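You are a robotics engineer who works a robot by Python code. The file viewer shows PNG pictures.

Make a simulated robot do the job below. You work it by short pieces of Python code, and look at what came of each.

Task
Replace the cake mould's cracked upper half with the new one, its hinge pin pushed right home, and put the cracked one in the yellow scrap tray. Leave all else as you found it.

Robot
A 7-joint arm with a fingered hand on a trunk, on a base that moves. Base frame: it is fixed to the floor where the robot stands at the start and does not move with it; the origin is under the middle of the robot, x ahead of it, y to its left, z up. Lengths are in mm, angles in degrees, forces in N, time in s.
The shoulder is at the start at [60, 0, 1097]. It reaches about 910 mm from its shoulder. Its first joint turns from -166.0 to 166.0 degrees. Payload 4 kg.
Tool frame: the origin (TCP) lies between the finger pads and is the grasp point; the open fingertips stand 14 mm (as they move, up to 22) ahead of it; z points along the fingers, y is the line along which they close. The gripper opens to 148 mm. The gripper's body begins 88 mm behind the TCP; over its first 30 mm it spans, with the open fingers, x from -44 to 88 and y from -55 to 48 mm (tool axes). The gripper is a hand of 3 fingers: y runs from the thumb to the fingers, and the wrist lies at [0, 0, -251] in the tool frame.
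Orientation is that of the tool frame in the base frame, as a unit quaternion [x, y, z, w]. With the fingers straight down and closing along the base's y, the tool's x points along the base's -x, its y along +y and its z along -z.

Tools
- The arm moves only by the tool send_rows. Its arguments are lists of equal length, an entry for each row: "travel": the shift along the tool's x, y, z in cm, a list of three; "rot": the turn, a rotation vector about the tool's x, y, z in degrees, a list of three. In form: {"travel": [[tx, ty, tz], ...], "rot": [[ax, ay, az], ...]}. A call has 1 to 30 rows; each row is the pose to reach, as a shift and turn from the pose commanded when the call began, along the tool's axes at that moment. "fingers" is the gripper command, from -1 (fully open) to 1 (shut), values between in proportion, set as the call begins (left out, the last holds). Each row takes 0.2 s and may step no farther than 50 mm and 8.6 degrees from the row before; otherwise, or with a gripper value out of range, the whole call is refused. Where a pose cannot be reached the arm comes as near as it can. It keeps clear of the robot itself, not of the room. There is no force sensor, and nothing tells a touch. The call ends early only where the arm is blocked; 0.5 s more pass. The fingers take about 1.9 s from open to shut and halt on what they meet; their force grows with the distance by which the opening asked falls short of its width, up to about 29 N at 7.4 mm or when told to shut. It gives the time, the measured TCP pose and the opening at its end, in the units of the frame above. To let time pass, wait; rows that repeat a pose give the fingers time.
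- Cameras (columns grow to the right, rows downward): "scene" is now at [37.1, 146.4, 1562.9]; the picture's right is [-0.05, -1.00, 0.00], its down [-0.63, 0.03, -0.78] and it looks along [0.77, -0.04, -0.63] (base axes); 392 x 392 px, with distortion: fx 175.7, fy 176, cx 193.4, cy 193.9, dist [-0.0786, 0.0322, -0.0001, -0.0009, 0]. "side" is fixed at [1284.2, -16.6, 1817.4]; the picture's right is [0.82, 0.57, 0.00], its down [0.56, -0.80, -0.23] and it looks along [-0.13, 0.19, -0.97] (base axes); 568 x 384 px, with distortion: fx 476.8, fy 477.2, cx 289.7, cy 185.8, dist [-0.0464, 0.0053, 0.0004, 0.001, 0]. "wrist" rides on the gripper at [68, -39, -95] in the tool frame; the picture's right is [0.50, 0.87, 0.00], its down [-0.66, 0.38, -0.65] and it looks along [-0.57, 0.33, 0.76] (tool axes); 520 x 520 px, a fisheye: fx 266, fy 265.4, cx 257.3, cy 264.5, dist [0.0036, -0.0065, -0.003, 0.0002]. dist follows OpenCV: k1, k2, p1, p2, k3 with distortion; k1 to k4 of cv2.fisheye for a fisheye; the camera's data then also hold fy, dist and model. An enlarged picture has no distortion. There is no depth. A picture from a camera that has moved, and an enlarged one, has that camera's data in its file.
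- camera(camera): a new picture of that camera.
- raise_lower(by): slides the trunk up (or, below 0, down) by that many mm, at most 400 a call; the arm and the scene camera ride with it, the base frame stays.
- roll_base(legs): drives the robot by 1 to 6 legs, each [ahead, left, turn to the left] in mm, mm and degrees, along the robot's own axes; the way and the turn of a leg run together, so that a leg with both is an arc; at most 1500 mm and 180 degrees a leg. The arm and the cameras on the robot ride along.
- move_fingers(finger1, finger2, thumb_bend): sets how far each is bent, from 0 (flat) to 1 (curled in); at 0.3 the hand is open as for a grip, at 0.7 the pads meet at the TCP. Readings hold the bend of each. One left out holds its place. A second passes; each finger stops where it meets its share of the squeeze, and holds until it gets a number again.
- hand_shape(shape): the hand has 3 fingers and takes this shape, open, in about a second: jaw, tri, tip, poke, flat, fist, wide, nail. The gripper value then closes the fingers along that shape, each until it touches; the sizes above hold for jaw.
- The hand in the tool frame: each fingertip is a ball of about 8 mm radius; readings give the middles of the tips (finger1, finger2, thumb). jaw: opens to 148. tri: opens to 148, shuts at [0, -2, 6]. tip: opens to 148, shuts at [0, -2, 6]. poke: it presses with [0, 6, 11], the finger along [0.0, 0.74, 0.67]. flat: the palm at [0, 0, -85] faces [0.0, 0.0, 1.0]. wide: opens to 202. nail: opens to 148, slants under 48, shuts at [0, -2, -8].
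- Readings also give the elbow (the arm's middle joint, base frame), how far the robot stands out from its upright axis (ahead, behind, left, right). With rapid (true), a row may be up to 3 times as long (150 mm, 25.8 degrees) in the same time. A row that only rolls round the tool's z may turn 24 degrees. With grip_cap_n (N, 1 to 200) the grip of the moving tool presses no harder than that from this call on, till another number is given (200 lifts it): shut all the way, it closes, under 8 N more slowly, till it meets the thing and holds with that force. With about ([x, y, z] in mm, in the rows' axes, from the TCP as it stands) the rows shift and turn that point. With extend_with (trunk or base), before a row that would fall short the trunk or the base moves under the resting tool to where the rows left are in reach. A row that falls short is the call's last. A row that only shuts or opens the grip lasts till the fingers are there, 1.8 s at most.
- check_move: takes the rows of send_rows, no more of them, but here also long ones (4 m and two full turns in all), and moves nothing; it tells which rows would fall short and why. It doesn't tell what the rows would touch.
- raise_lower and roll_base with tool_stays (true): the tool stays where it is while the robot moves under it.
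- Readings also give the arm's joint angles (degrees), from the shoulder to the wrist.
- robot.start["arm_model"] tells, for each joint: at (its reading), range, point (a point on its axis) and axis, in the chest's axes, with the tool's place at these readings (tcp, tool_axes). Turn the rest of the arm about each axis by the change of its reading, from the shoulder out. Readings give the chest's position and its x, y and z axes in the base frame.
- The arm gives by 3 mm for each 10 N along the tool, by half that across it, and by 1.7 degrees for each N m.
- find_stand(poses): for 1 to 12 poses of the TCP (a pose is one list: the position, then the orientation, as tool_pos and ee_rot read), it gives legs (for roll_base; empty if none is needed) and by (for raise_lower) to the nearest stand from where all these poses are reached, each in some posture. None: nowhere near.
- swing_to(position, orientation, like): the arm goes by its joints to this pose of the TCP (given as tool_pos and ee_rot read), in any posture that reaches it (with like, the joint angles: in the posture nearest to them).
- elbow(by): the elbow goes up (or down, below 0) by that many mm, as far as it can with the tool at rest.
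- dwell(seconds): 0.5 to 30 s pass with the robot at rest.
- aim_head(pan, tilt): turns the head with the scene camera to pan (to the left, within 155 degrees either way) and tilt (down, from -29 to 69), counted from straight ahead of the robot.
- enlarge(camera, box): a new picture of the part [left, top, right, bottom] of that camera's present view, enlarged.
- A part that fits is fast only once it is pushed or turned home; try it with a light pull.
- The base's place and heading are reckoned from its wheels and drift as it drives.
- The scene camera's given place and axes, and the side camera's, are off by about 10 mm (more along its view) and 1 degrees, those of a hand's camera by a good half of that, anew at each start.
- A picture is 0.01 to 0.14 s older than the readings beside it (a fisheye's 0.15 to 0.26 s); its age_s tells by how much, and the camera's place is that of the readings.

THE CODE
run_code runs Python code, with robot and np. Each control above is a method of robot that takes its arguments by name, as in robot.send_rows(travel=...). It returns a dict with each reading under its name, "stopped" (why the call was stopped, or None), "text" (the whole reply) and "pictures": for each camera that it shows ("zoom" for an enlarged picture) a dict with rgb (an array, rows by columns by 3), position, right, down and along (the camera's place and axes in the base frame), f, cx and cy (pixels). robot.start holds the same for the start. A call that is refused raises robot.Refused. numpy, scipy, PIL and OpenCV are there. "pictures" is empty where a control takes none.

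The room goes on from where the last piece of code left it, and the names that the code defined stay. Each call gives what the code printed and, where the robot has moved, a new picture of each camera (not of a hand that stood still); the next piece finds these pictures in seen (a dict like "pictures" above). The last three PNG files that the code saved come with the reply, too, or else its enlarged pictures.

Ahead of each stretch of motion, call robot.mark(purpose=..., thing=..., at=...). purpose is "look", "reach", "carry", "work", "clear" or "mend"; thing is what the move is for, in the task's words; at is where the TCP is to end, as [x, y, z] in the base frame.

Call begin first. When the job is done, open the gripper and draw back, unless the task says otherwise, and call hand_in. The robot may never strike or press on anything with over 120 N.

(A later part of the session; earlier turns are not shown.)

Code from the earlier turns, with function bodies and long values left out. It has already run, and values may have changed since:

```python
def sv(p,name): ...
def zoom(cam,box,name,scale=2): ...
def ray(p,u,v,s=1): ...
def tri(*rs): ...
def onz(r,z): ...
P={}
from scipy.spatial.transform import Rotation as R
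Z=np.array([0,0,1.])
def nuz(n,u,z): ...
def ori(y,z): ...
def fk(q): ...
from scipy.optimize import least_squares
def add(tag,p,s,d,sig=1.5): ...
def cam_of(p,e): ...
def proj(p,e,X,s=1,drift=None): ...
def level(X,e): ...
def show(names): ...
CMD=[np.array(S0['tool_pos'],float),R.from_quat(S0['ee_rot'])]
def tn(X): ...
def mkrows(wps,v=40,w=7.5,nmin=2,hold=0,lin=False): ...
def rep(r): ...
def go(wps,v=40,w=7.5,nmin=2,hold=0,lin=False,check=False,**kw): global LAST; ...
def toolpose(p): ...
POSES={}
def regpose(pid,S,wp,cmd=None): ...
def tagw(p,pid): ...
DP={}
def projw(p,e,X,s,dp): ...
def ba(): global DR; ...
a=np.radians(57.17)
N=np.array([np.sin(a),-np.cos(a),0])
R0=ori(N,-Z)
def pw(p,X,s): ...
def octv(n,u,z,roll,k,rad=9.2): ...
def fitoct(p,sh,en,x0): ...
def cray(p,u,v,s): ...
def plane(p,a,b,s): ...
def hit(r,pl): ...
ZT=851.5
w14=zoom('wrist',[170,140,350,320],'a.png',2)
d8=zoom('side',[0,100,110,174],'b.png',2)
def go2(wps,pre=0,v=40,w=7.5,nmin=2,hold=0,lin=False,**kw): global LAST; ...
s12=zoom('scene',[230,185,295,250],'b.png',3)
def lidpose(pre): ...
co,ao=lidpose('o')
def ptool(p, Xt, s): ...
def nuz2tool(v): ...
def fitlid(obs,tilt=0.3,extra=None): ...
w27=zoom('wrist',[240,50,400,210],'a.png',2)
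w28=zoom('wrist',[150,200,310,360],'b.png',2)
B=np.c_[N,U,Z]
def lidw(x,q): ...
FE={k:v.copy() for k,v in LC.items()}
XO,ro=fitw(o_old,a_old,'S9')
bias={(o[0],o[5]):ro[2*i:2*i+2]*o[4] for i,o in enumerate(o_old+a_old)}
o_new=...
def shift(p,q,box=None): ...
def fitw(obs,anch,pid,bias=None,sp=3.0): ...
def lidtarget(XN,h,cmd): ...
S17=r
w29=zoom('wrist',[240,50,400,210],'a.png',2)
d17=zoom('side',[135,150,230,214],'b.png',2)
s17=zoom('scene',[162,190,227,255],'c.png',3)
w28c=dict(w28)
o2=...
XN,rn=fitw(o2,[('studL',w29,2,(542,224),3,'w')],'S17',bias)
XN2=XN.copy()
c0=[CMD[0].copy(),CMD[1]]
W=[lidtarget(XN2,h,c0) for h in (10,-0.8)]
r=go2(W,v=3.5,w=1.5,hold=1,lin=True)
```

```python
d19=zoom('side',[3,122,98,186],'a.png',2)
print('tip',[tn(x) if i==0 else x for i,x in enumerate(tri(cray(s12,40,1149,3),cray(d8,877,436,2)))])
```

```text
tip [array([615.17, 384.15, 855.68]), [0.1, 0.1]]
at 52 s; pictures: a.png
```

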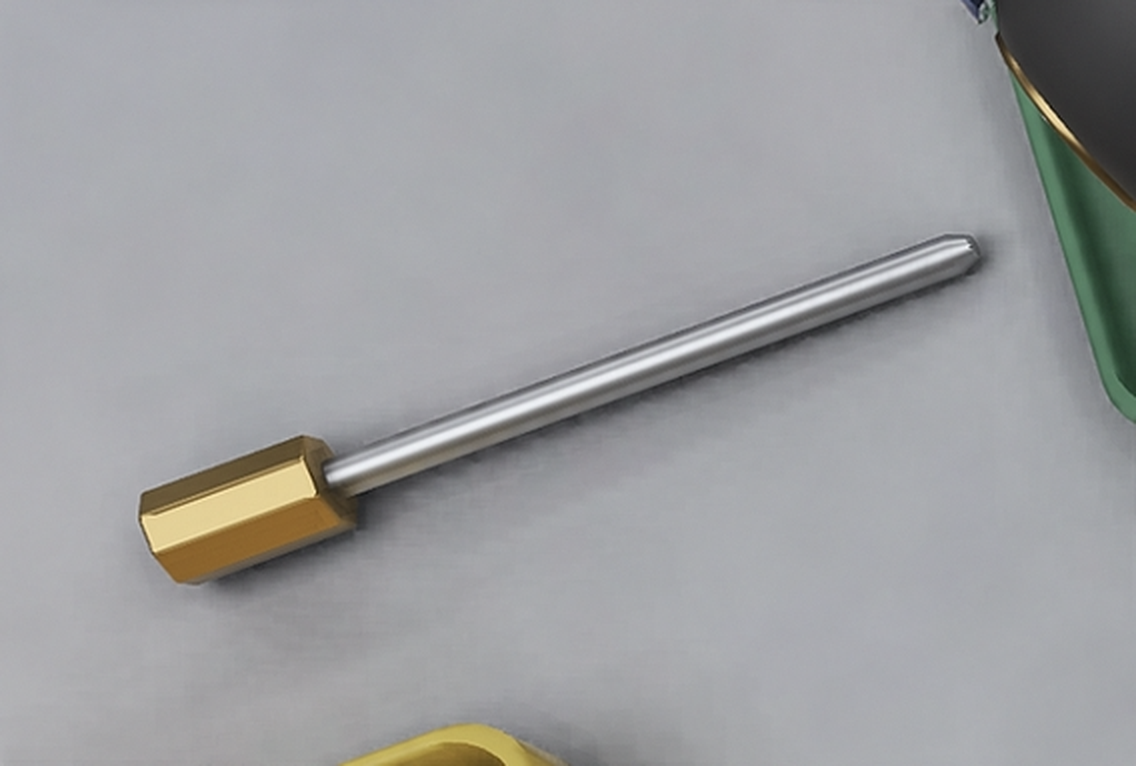

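```python
pt,e1=tri(cray(s12,40,1149,3),cray(d19,975,248,2)); ps,e2=tri(cray(s12,488,1116,3),cray(d19,329,480,2))
dpin=(pt-ps)/np.linalg.norm(pt-ps); print(tn(pt),e1,tn(ps),e2,np.degrees([np.arctan2(dpin[1],dpin[0]),np.arcsin(dpin[2])]),np.linalg.norm(pt-ps))
hc=ps-dpin*15
R2=R.from_rotvec([0,0,np.arctan2(dpin[1],dpin[0])-a])*R0
G3=hc+R2.apply([0,10.0,0]); G3[2]=ZT+17.0; print(tn(G3))
p=CMD[0].copy(); q=CMD[1]
robot.mark(purpose='clear',thing='new upper half',at=(p+Z*42).tolist())
r=go2([(p+Z*42,q)],pre=3,v=20,fingers=0.33)
robot.mark(purpose='reach',thing='hinge pin',at=G3.tolist())
r=go2([(nuz(735,480,980),R0),(nuz(640,285,945),R2),(G3+Z*28,R2)],v=38,grip_cap_n=14)
r=robot.move_fingers(finger1=0.64,finger2=0.64,thumb_bend=0.57); rep(r); S19=r
w31=zoom('wrist',[170,110,350,290],'a.png',2); regpose('S19',S19,w31,CMD[0]); tagw(w31,'S19'); DP['S19']=np.zeros(3)
d20=zoom('side',[135,150,230,214],'b.png',2)
s20=zoom('scene',[162,190,227,255],'c.png',3)
```

```text
[615.37 383.89 855.41] [0.3, 0.3] [615.11 264.89 861.65] [1.0, 1.0] [57.04 -3.  ] 119.16829365325809
[625.08 249.89 868.5 ]
t 55.1 stopped None tcp(nuz) [761.39 545.63 973.  ] cmd [761.85 546.09 973.7 ] roterr [0.33 0.03 0.35] w 48.9 bend [0.56, 0.57, 0.57] tips [[29.4, 16.9, 6.4], [-27.5, 16.5, 6.0], [0.3, -33.2, 6.3]] q [-1.9, 42.5, 15.1, 72.5, -8.0, 64.9, 16.5] chest [359.4, 289.3, 1096.2]
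t 57.9 stopped None tcp(nuz) [623.24 250.49 897.8 ] cmd [625.08 249.89 896.5 ] roterr [0.16 0.05 0.19] w 48.9 bend [0.56, 0.57, 0.57] tips [[29.4, 16.9, 6.4], [-27.5, 16.5, 6.0], [0.3, -33.2, 6.3]] q [31.5, 33.0, 10.9, 104.7, -8.5, 43.2, -17.2] chest [359.3, 289.2, 1096.6]
t 58.9 stopped None tcp(nuz) [623.21 250.72 898.1 ] cmd [625.08 249.89 896.5 ] roterr [0.05 0.1  0.19] w 32.4 bend [0.63, 0.63, 0.56] tips [[18.6, 9.8, 5.6], [-17.7, 10.1, 6.0], [-0.8, -34.5, 5.9]] q [31.4, 32.9, 10.9, 104.8, -8.5, 43.2, -17.1] chest [359.3, 289.2, 1096.6]
at 59 s; pictures: scene, wrist, side, a.png, b.png, c.png
```

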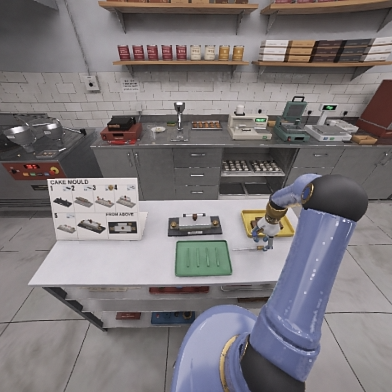

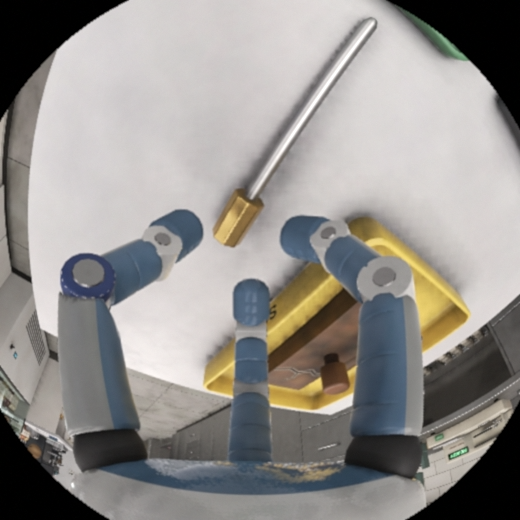

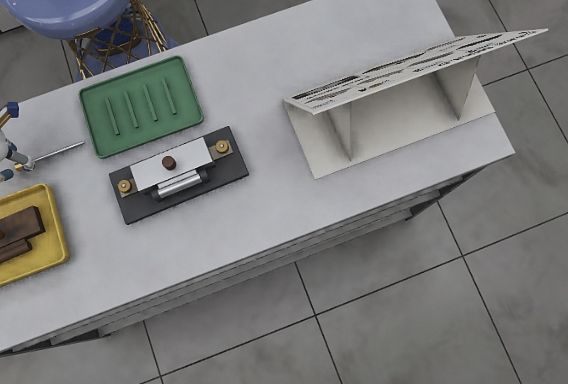

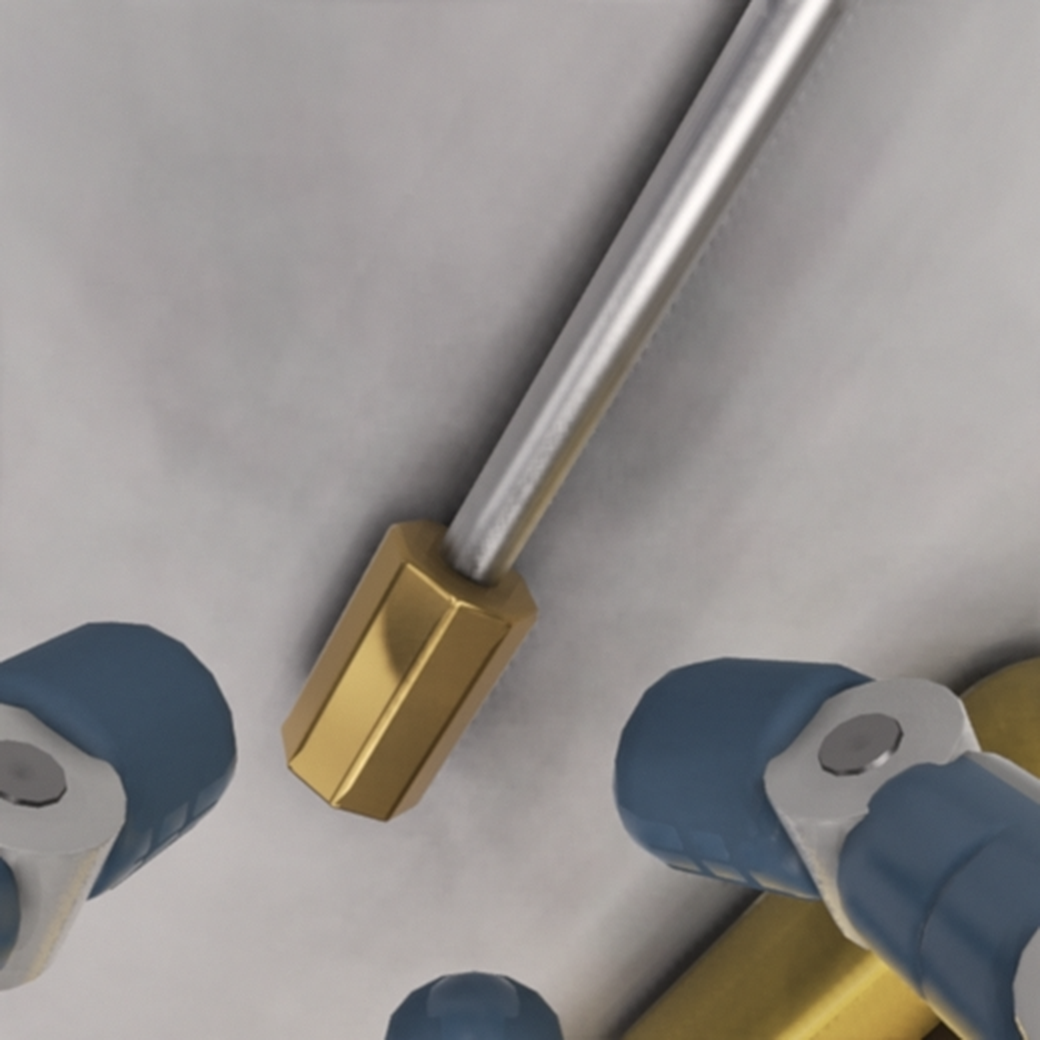

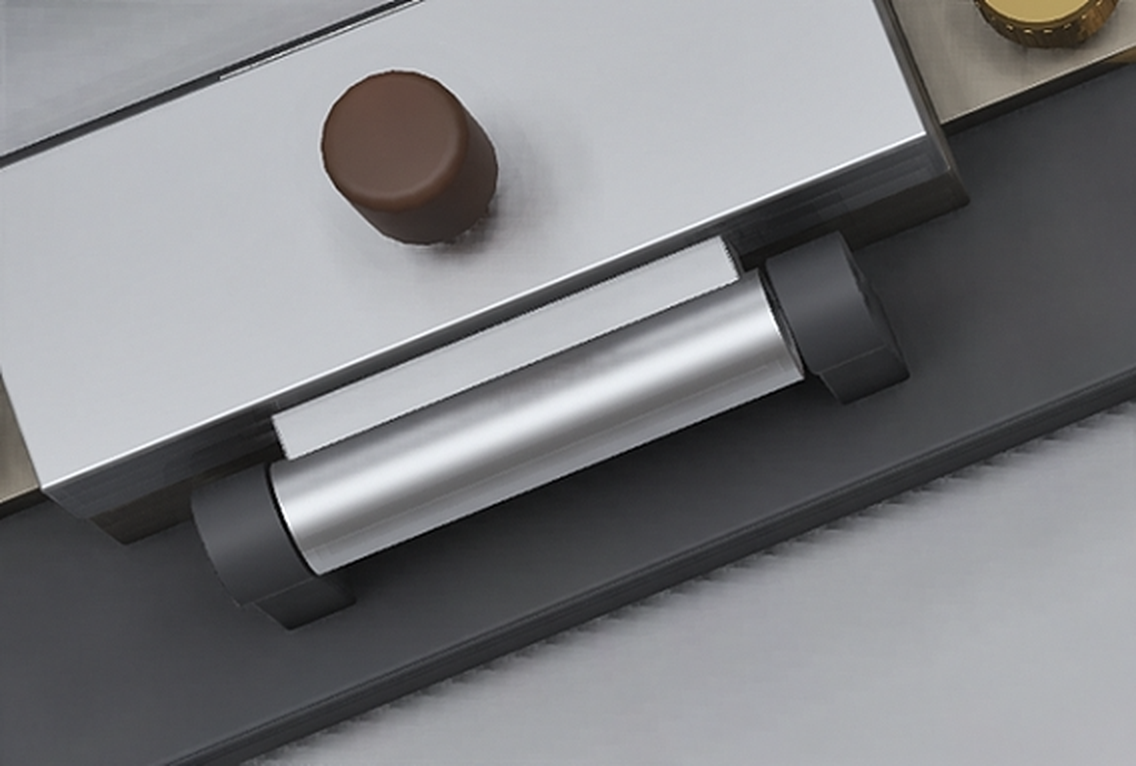

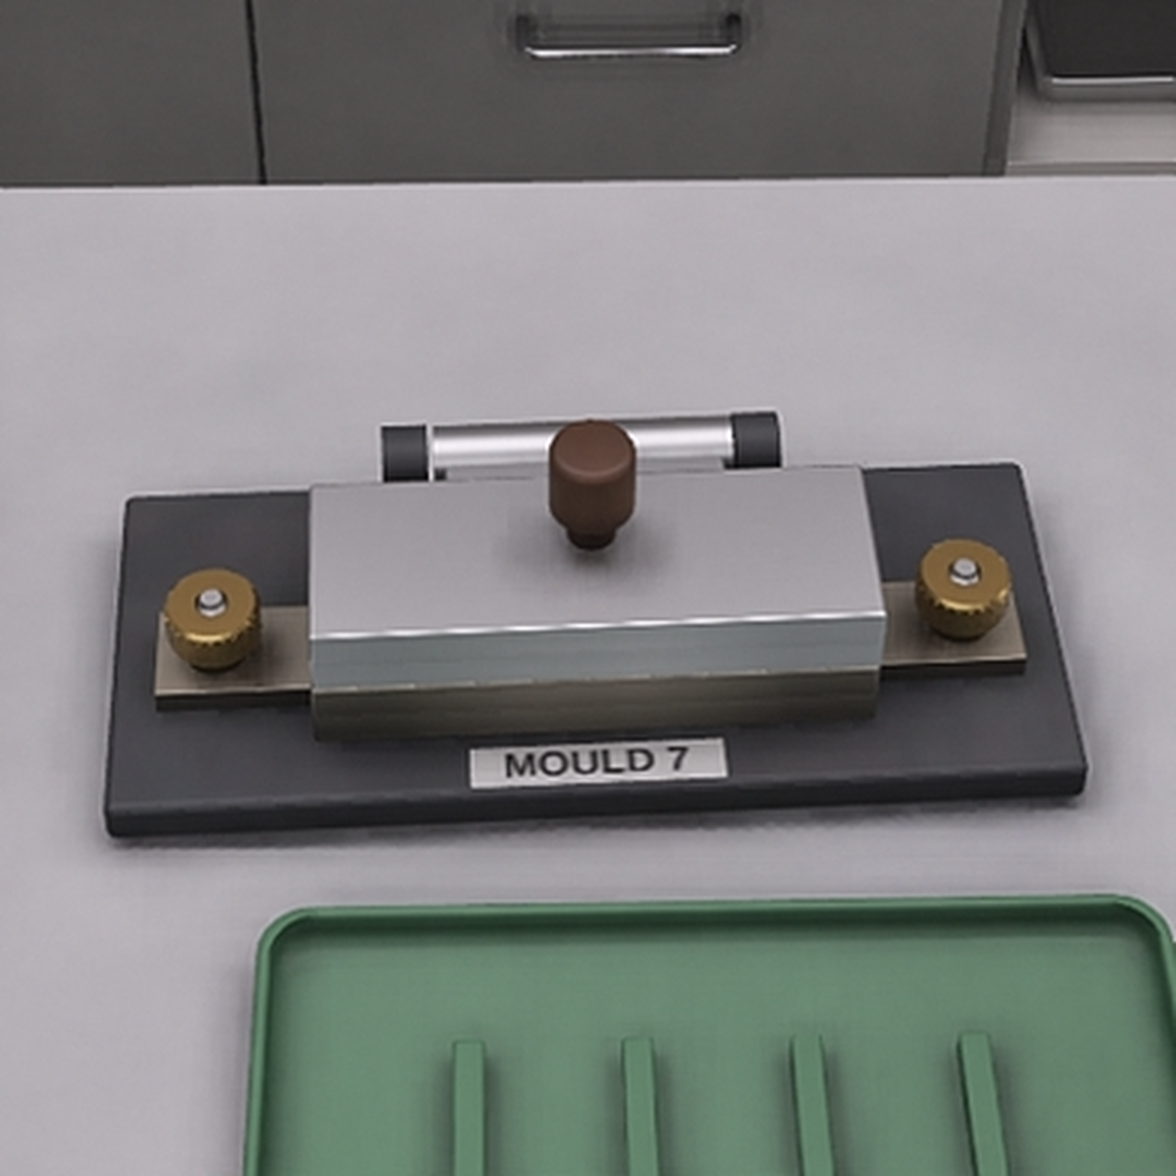

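```python
w32=zoom('wrist',[320,0,420,100],'a.png',2); tagw(w32,'S19')
def pinpts(x,kind,k):
    # x: head-end centre (tool), pitch (tip down +), yaw (+y), roll
    Rp=R.from_euler('yz',[-x[3],x[4]],degrees=True); t=np.radians(x[5]+45*k)
    loc={'en':[0,-9.2*np.cos(t),-9.2*np.sin(t)],'sh':[29.5,-9.2*np.cos(t),-9.2*np.sin(t)],'ax':[k,0,0]}[kind]
    return x[:3]+Rp.apply(loc)
def fitpin(obs,x0,pr=None):
    def f(x):
        o=[]
        for kind,k,p,uv,sg in obs: o+=list((ptool(p,pinpts(x,kind,k),2)-uv)/sg)
        return o+(list(pr(x)) if pr else [])
    s=least_squares(f,x0); return s.x,s.fun
ob19=[('sh',0,w31,(392,527),3),('sh',1,w31,(408,563),3),('sh',2,w31,(457,602),3),('sh',3,w31,(513,620),3),('sh',4,w31,(536,607),3),
('en',0,w31,(283,727),3),('en',1,w31,(288,767),3),('en',2,w31,(334,806),3),('en',3,w31,(387,820),3),('en',4,w31,(418,801),3)]
x19,f19=fitpin(ob19,[-15,-10,36,2.3,0,-22],lambda x:[(x[3]-2.3)/0.3,x[4]/0.4]); print(x19,f19)
ob8=[('sh',0,w14,(377,487),3),('sh',1,w14,(397,538),3),('sh',2,w14,(457,589),3),('sh',3,w14,(523,610),3),('en',1,w14,(254,768),3),('en',2,w14,(306,818),3),('en',3,w14,(376,832),3)]
x8,f8=fitpin(ob8,[-15,-8,8,1.5,0,-14],lambda x:[(x[3]-2)/0.5,x[4]/0.5]); print(x8,f8)
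print(tn(POSES['S19'][0]))
```

```text
[-14.42  -9.85  35.31   2.28  -0.09  -6.17] [ 0.09 -0.48 -0.63 -0.87  0.16 -0.15 -0.08  0.66  0.46  1.07 -0.66  0.93
  0.69  0.05  0.53 -0.38  0.4  -0.58 -1.01 -0.19 -0.07 -0.22]
[-14.54  -8.43   5.92   2.14  -0.21  -7.85] [ 0.65  0.27 -1.1  -0.39 -0.08  0.26  1.08  0.31 -0.22  0.48  0.61 -0.23
 -0.98 -0.75  0.27 -0.42]
[624.45 249.82 897.53]
at 59 s; pictures: a.png
```

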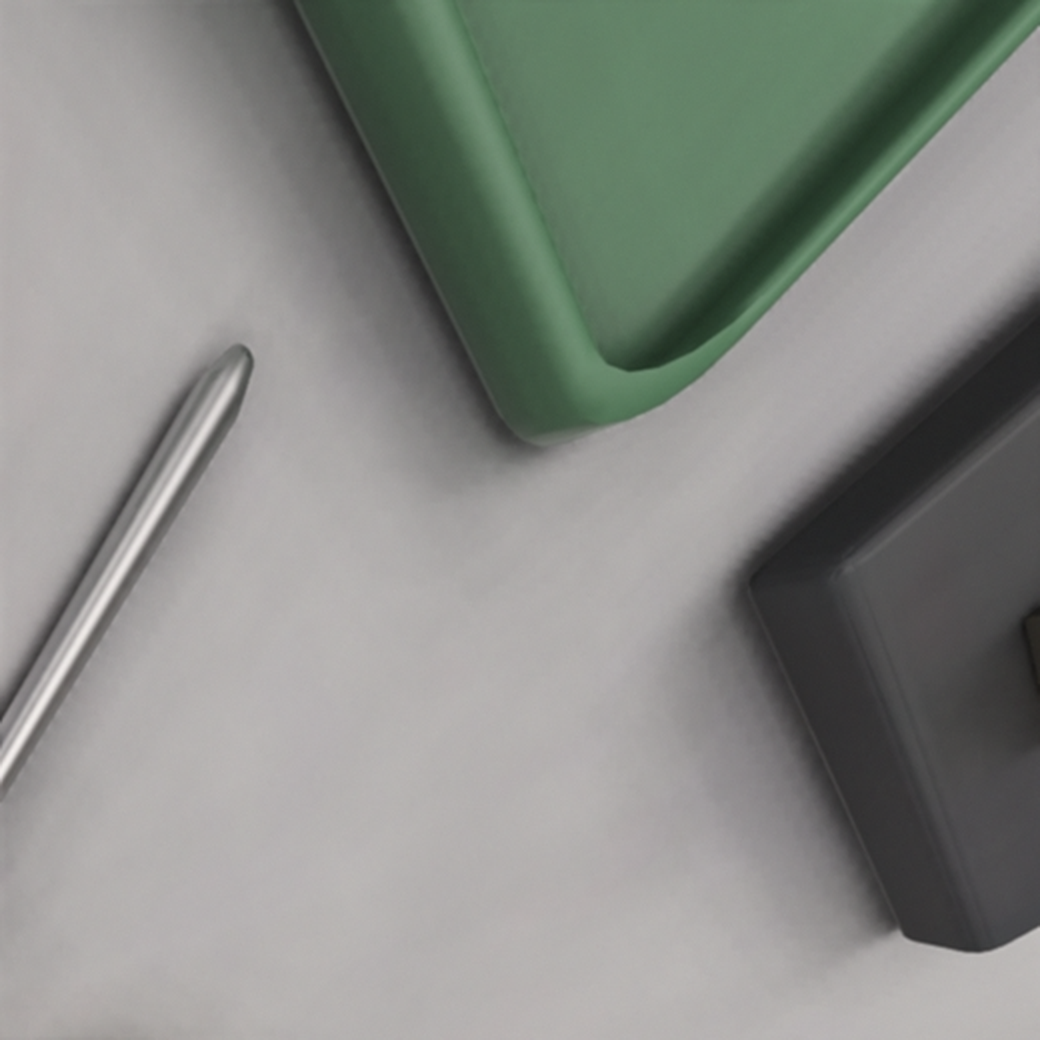

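```python
G3b=CMD[0]+R2.apply([0.3,0.5,28.7])
robot.mark(purpose='reach',thing='hinge pin',at=G3b.tolist())
r=go2([(G3b,R2)],v=10)
r=robot.move_fingers(finger1=0.705,finger2=0.705,thumb_bend=0.66); rep(r); S20=r
w33=zoom('wrist',[170,140,350,320],'a.png',2)
```

```text
t 60.3 stopped None tcp(nuz) [626.11 249.73 868.2 ] cmd [625.58 250.19 867.8 ] roterr [0.05 0.1  0.19] w 31.7 bend [0.64, 0.64, 0.56] tips [[17.0, 10.9, 6.1], [-17.0, 9.8, 6.2], [-0.8, -34.5, 5.9]] q [30.7, 36.6, 10.0, 104.9, -9.3, 39.4, -16.5] chest [359.3, 289.2, 1096.6]
t 61.6 stopped None tcp(nuz) [625.13 249.22 869.5 ] cmd [625.58 250.19 867.8 ] roterr [0.05 0.1  0.19] w 16.4 bend [0.66, 0.65, 0.65] tips [[11.2, 8.7, 10.0], [-12.5, 9.3, 9.0], [-0.3, -21.2, 8.4]] q [30.7, 36.5, 10.0, 104.9, -9.3, 39.6, -16.6] chest [359.1, 289.4, 1096.7]
at 62 s; pictures: scene, wrist, side, a.png
```

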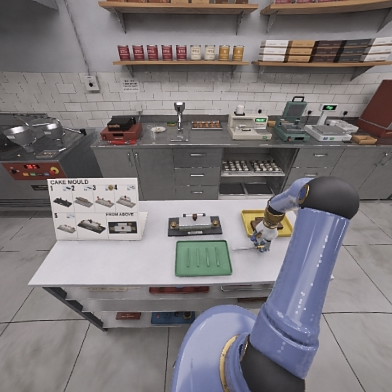

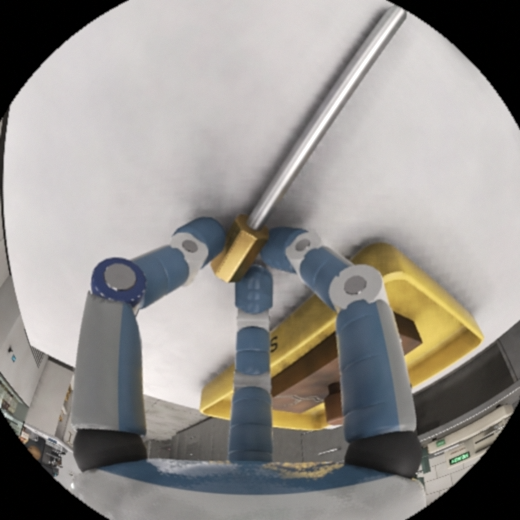

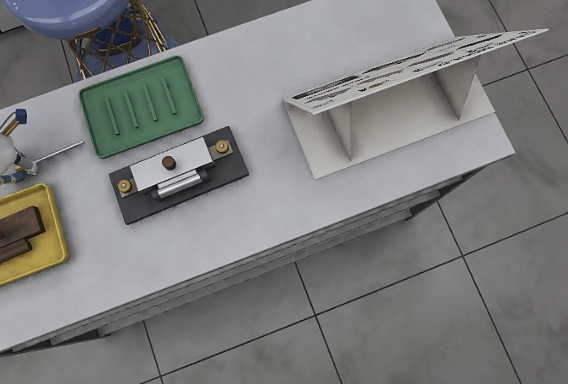

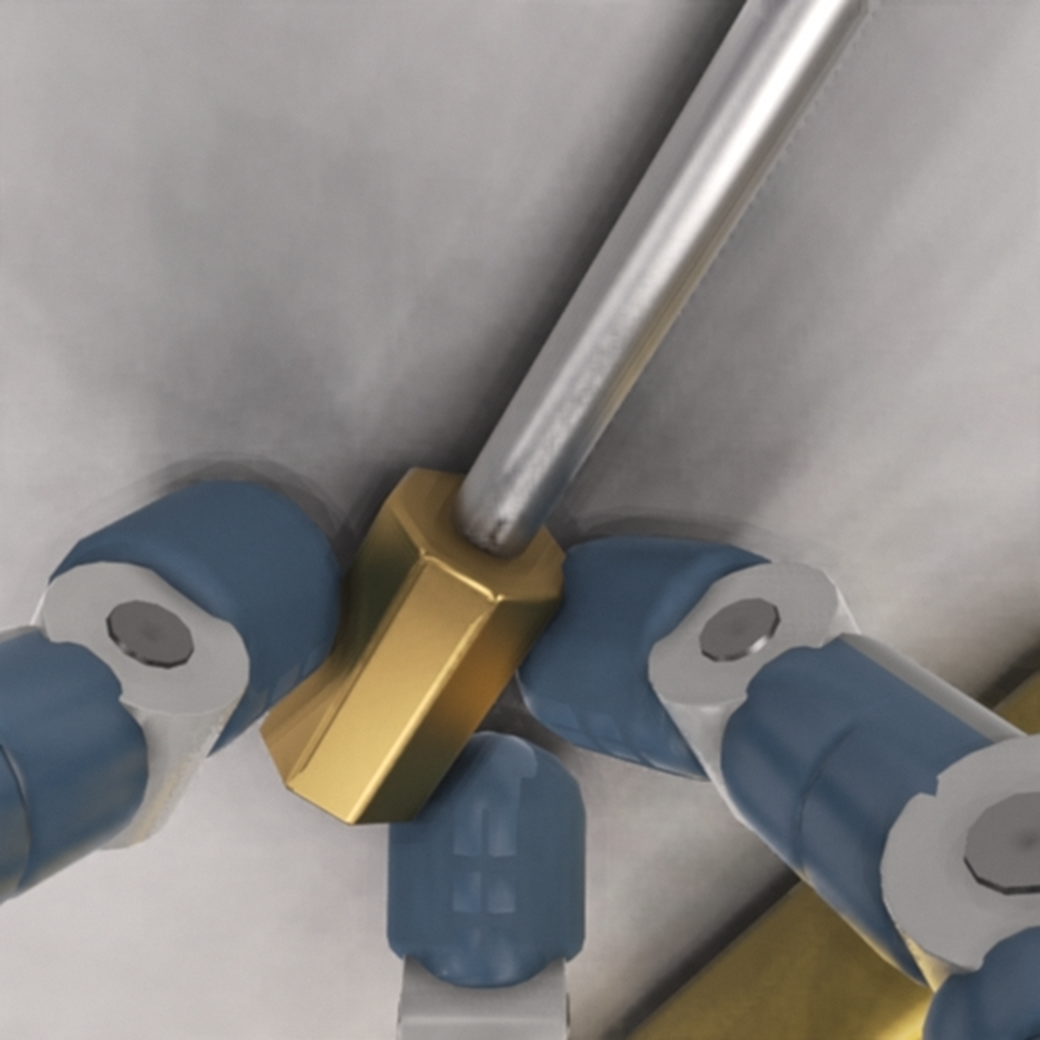

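```python
R3=R.from_rotvec(N*np.radians(2.0))*R0
print(tn(R3.apply([100,0,0])))
T=nuz(806.9,343,906.8)
robot.mark(purpose='carry',thing='hinge pin',at=T.tolist())
p=CMD[0].copy()
r=go2([(p+Z*25,R2),(nuz(660,256,935),R3),(nuz(770,280,938),R3),(nuz(805,315,915),R3),(T,R3)],v=24,hold=2); S21=r
d21=zoom('side',[85,170,180,234],'a.png',2)
s21=zoom('scene',[190,190,255,255],'b.png',3)
w34=zoom('wrist',[170,60,430,320],'c.png',2); regpose('S21',S21,w34,CMD[0]); tagw(w34,'S21'); DP['S21']=np.zeros(3)
```

```text
[-0.   99.94  3.49]
t 64.9 stopped None tcp(nuz) [808.19 342.33 907.5 ] cmd [806.9 343.  906.8] roterr [-0.1   0.14 -0.04] w 15.6 bend [0.65, 0.65, 0.65] tips [[11.2, 8.7, 10.0], [-11.8, 10.1, 9.8], [0.2, -19.8, 7.8]] q [13.7, 56.3, 10.8, 57.9, -7.6, 66.8, -5.7] chest [359.4, 289.1, 1096.6]
at 65 s; pictures: scene, wrist, side, a.png, b.png, c.png
```

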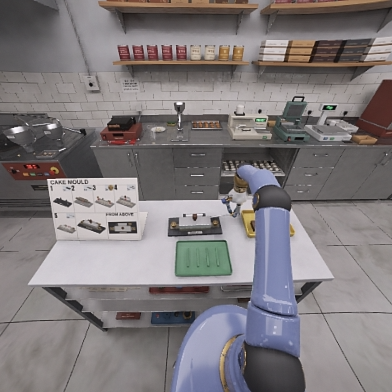

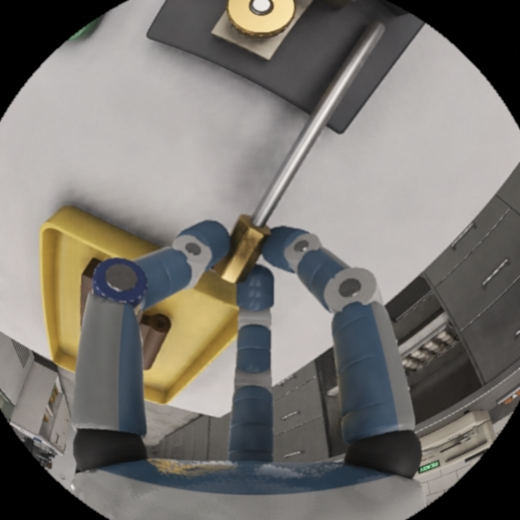

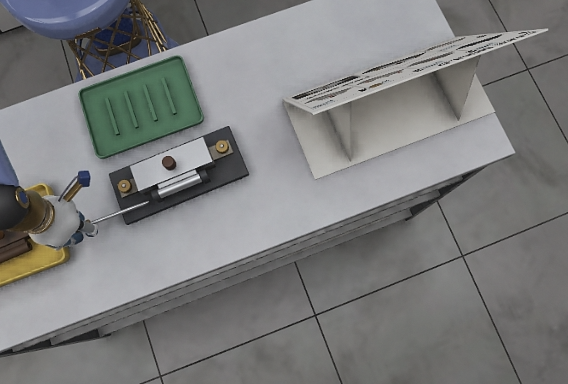

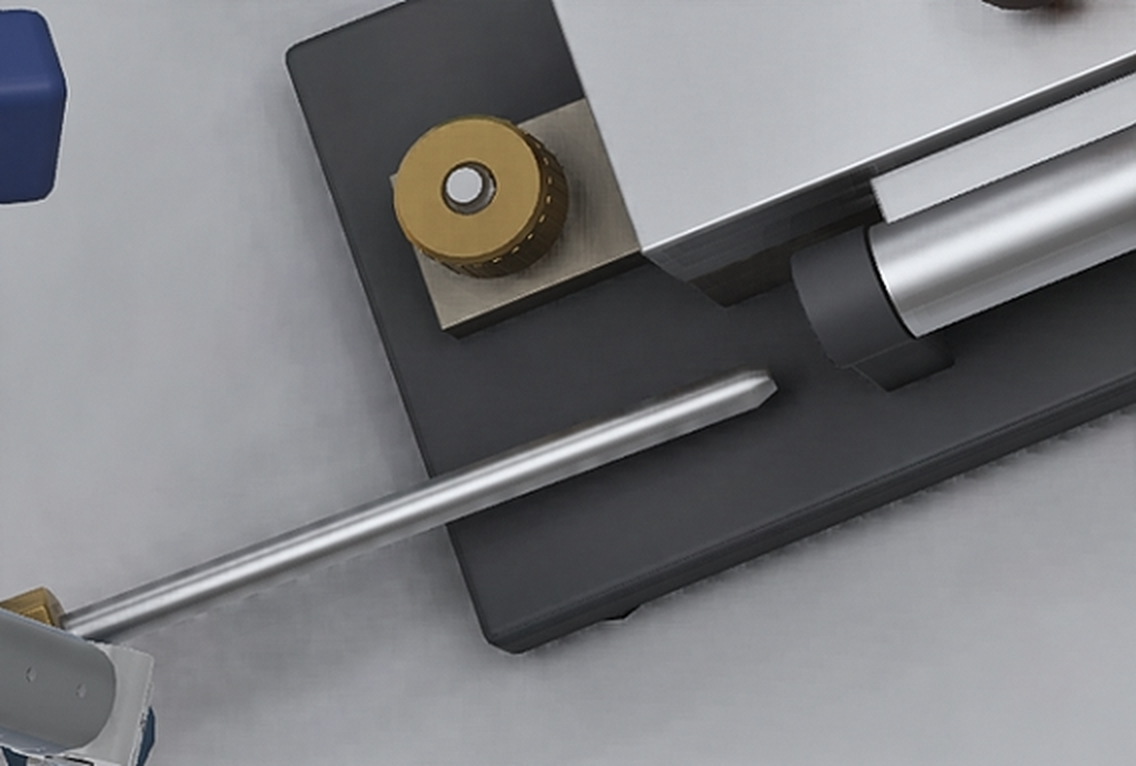

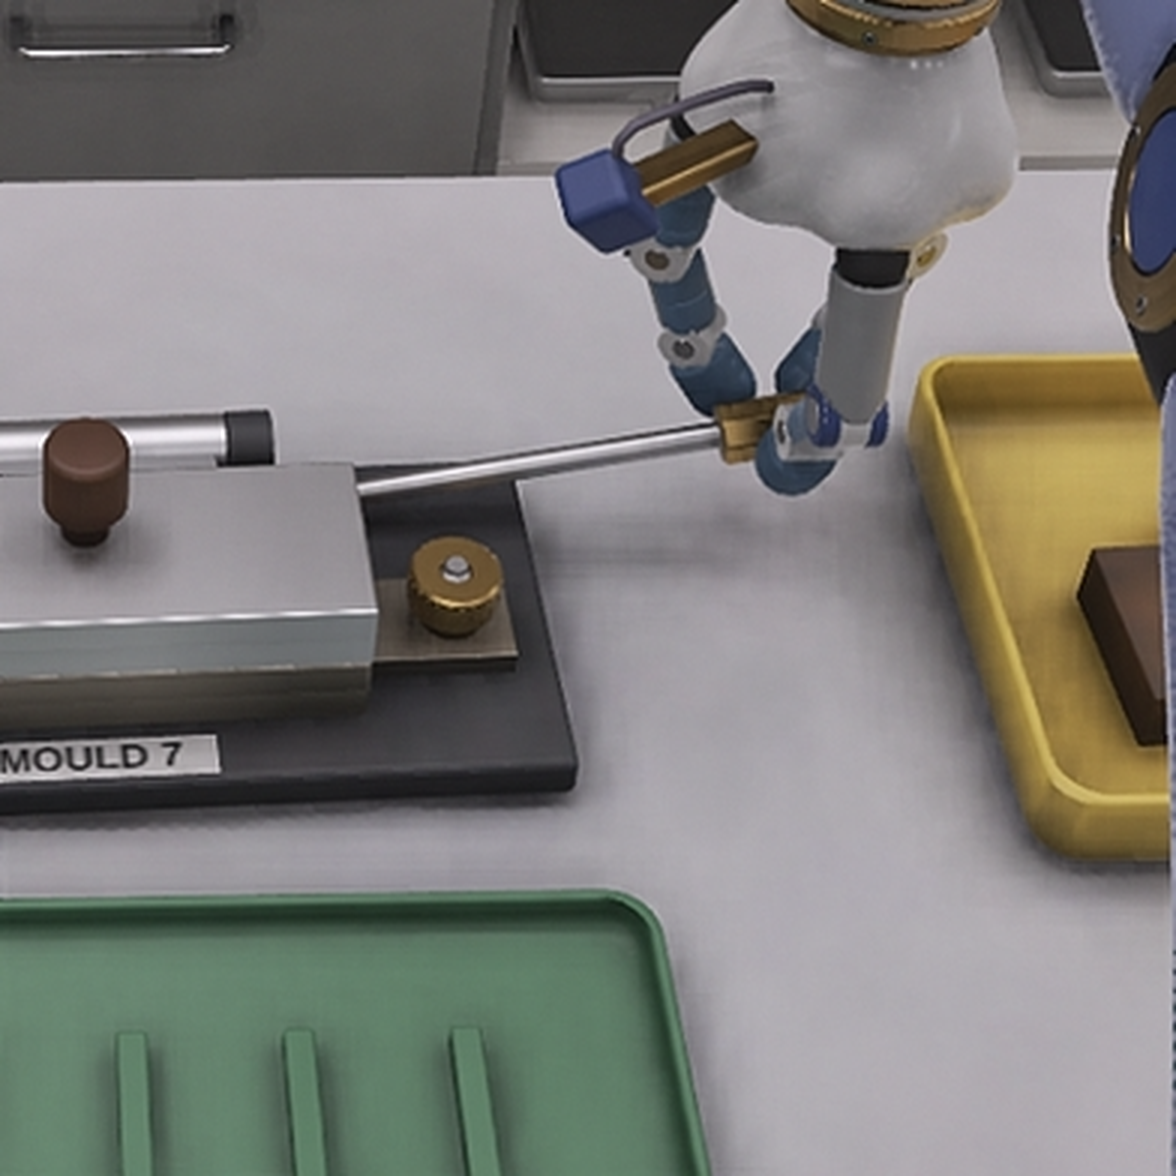

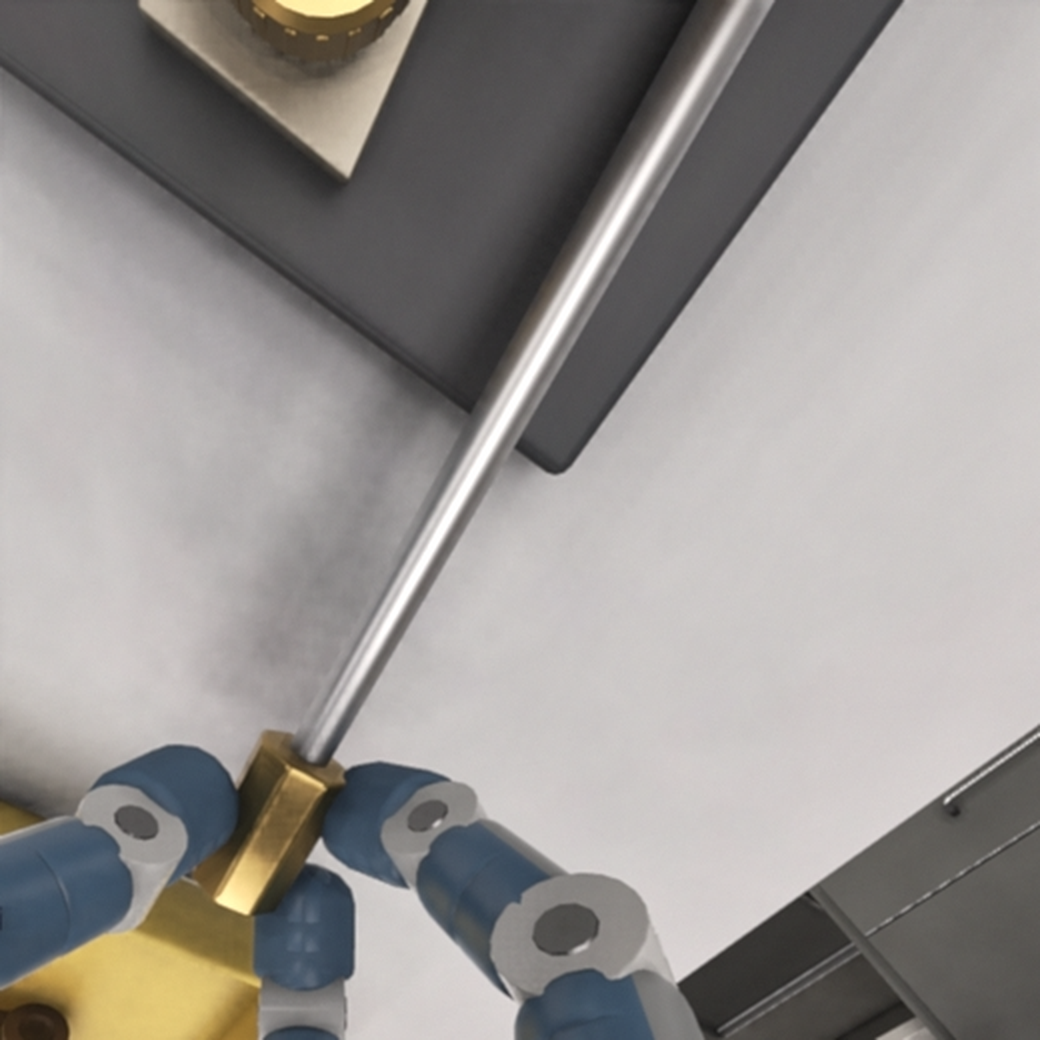

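```python
w35=zoom('wrist',[170,140,350,320],'a.png',2); tagw(w35,'S21')
w36=zoom('wrist',[330,0,420,90],'b.png',2); tagw(w36,'S21')
pl=plane(s21,(362,491),(722,434),3)
pt=hit(cray(d21,772,381,2),pl); ps=hit(cray(d21,66,627,2),pl); print(tn(pt),tn(ps),np.linalg.norm(pt-ps))
d=tn(pt)-tn(ps); print('yaw',np.degrees(np.arctan2(d[0],d[1])),'pitch',np.degrees(np.arctan2(d[2],d[1])))
pos,Rt=POSES['S21']; print((ps-pos)@Rt,(pt-pos)@Rt)
```

```text
[800.72 475.48 877.56] [800.74 358.5  898.18] 118.78780923246191
yaw -0.013368573738920872 pitch -9.996624372638193
[16.05 -6.72  9.5 ] [132.26  -6.94  34.13]
at 65 s; pictures: a.png, b.png
```

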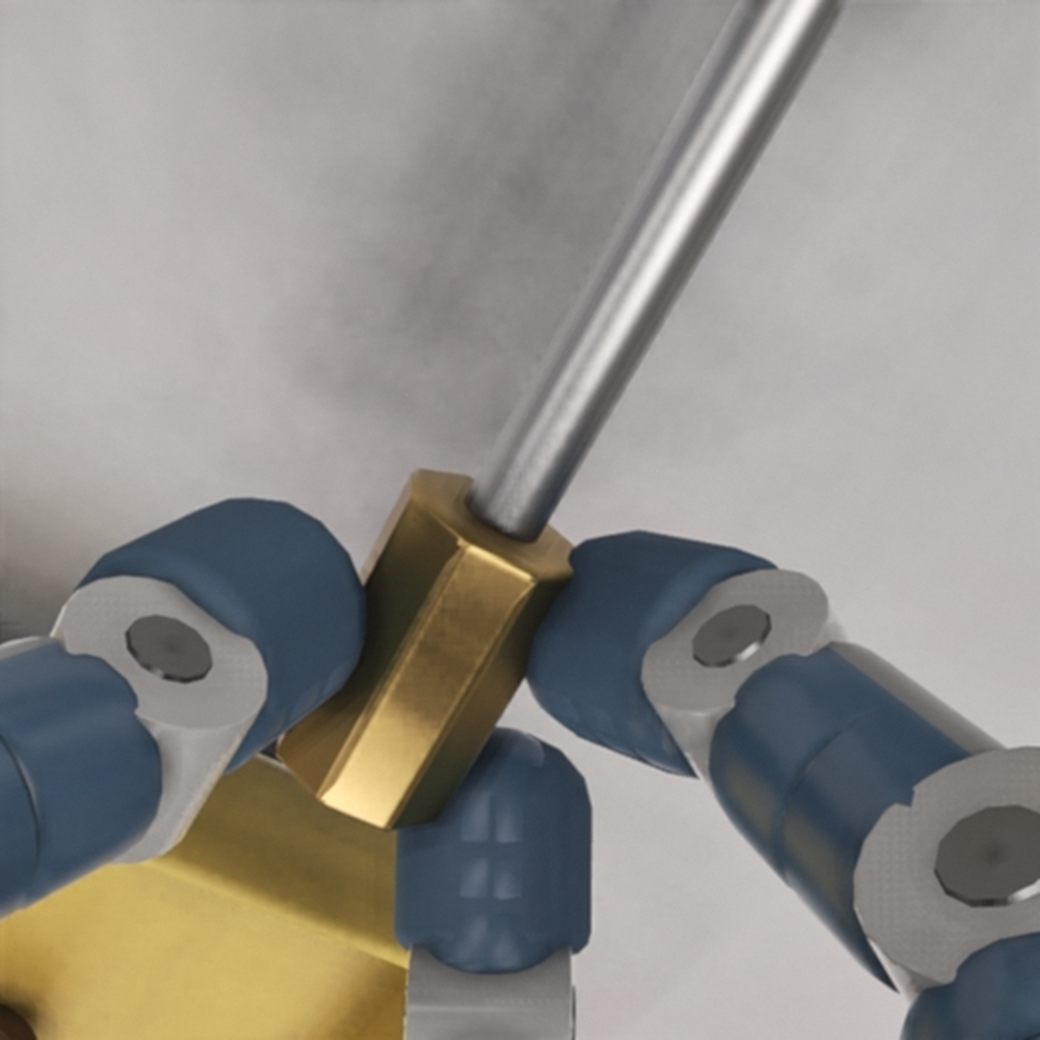

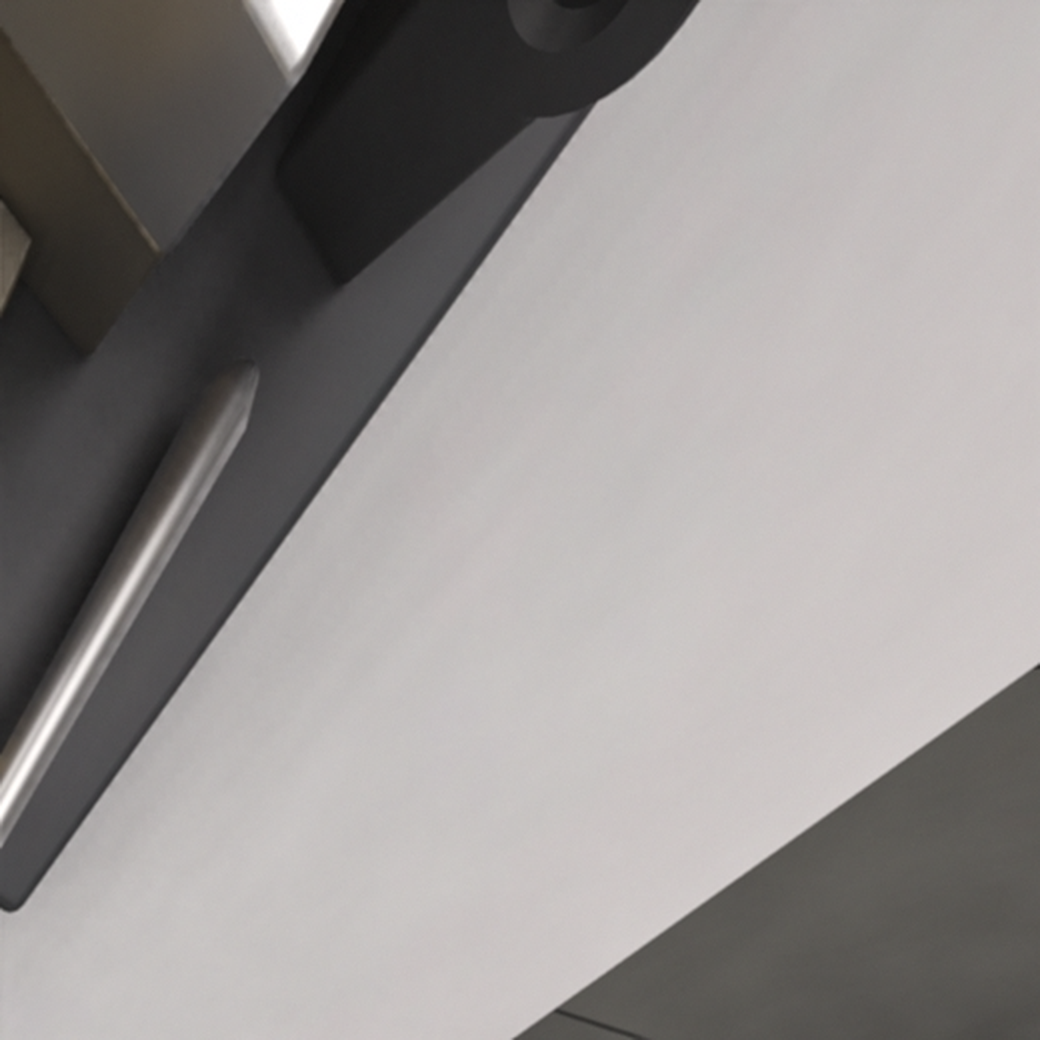

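```python
r=robot.dwell(seconds=2); rep(r)
d22=zoom('side',[85,170,180,234],'a.png',2)
s22=zoom('scene',[190,190,255,255],'b.png',3)
w37=zoom('wrist',[330,0,420,90],'c.png',2)
print(shift(w36,w37,(60,170,140,260)),shift(s21,s22,(130,140,170,175)),shift(d21,d22,(340,175,400,215)))
```

```text
t 66.9 stopped None tcp(nuz) [808.07 342.14 907.5 ] cmd [806.9 343.  906.8] roterr [-0.1   0.14 -0.04] w 15.6 bend [0.65, 0.65, 0.65] tips [[11.2, 8.7, 10.0], [-11.8, 10.1, 9.8], [0.2, -19.8, 7.8]] q [13.7, 56.3, 10.8, 57.9, -7.6, 66.8, -5.7] chest [359.5, 289.2, 1096.6]
(array([ 0.01, -0.16], dtype=float32), 0.9993766032365824) (array([0.02, 0.07], dtype=float32), 0.9988551218708922) (array([-1.  , -0.15], dtype=float32), 0.9985814338804442)
at 67 s; pictures: scene, wrist, side, a.png, b.png, c.png
```

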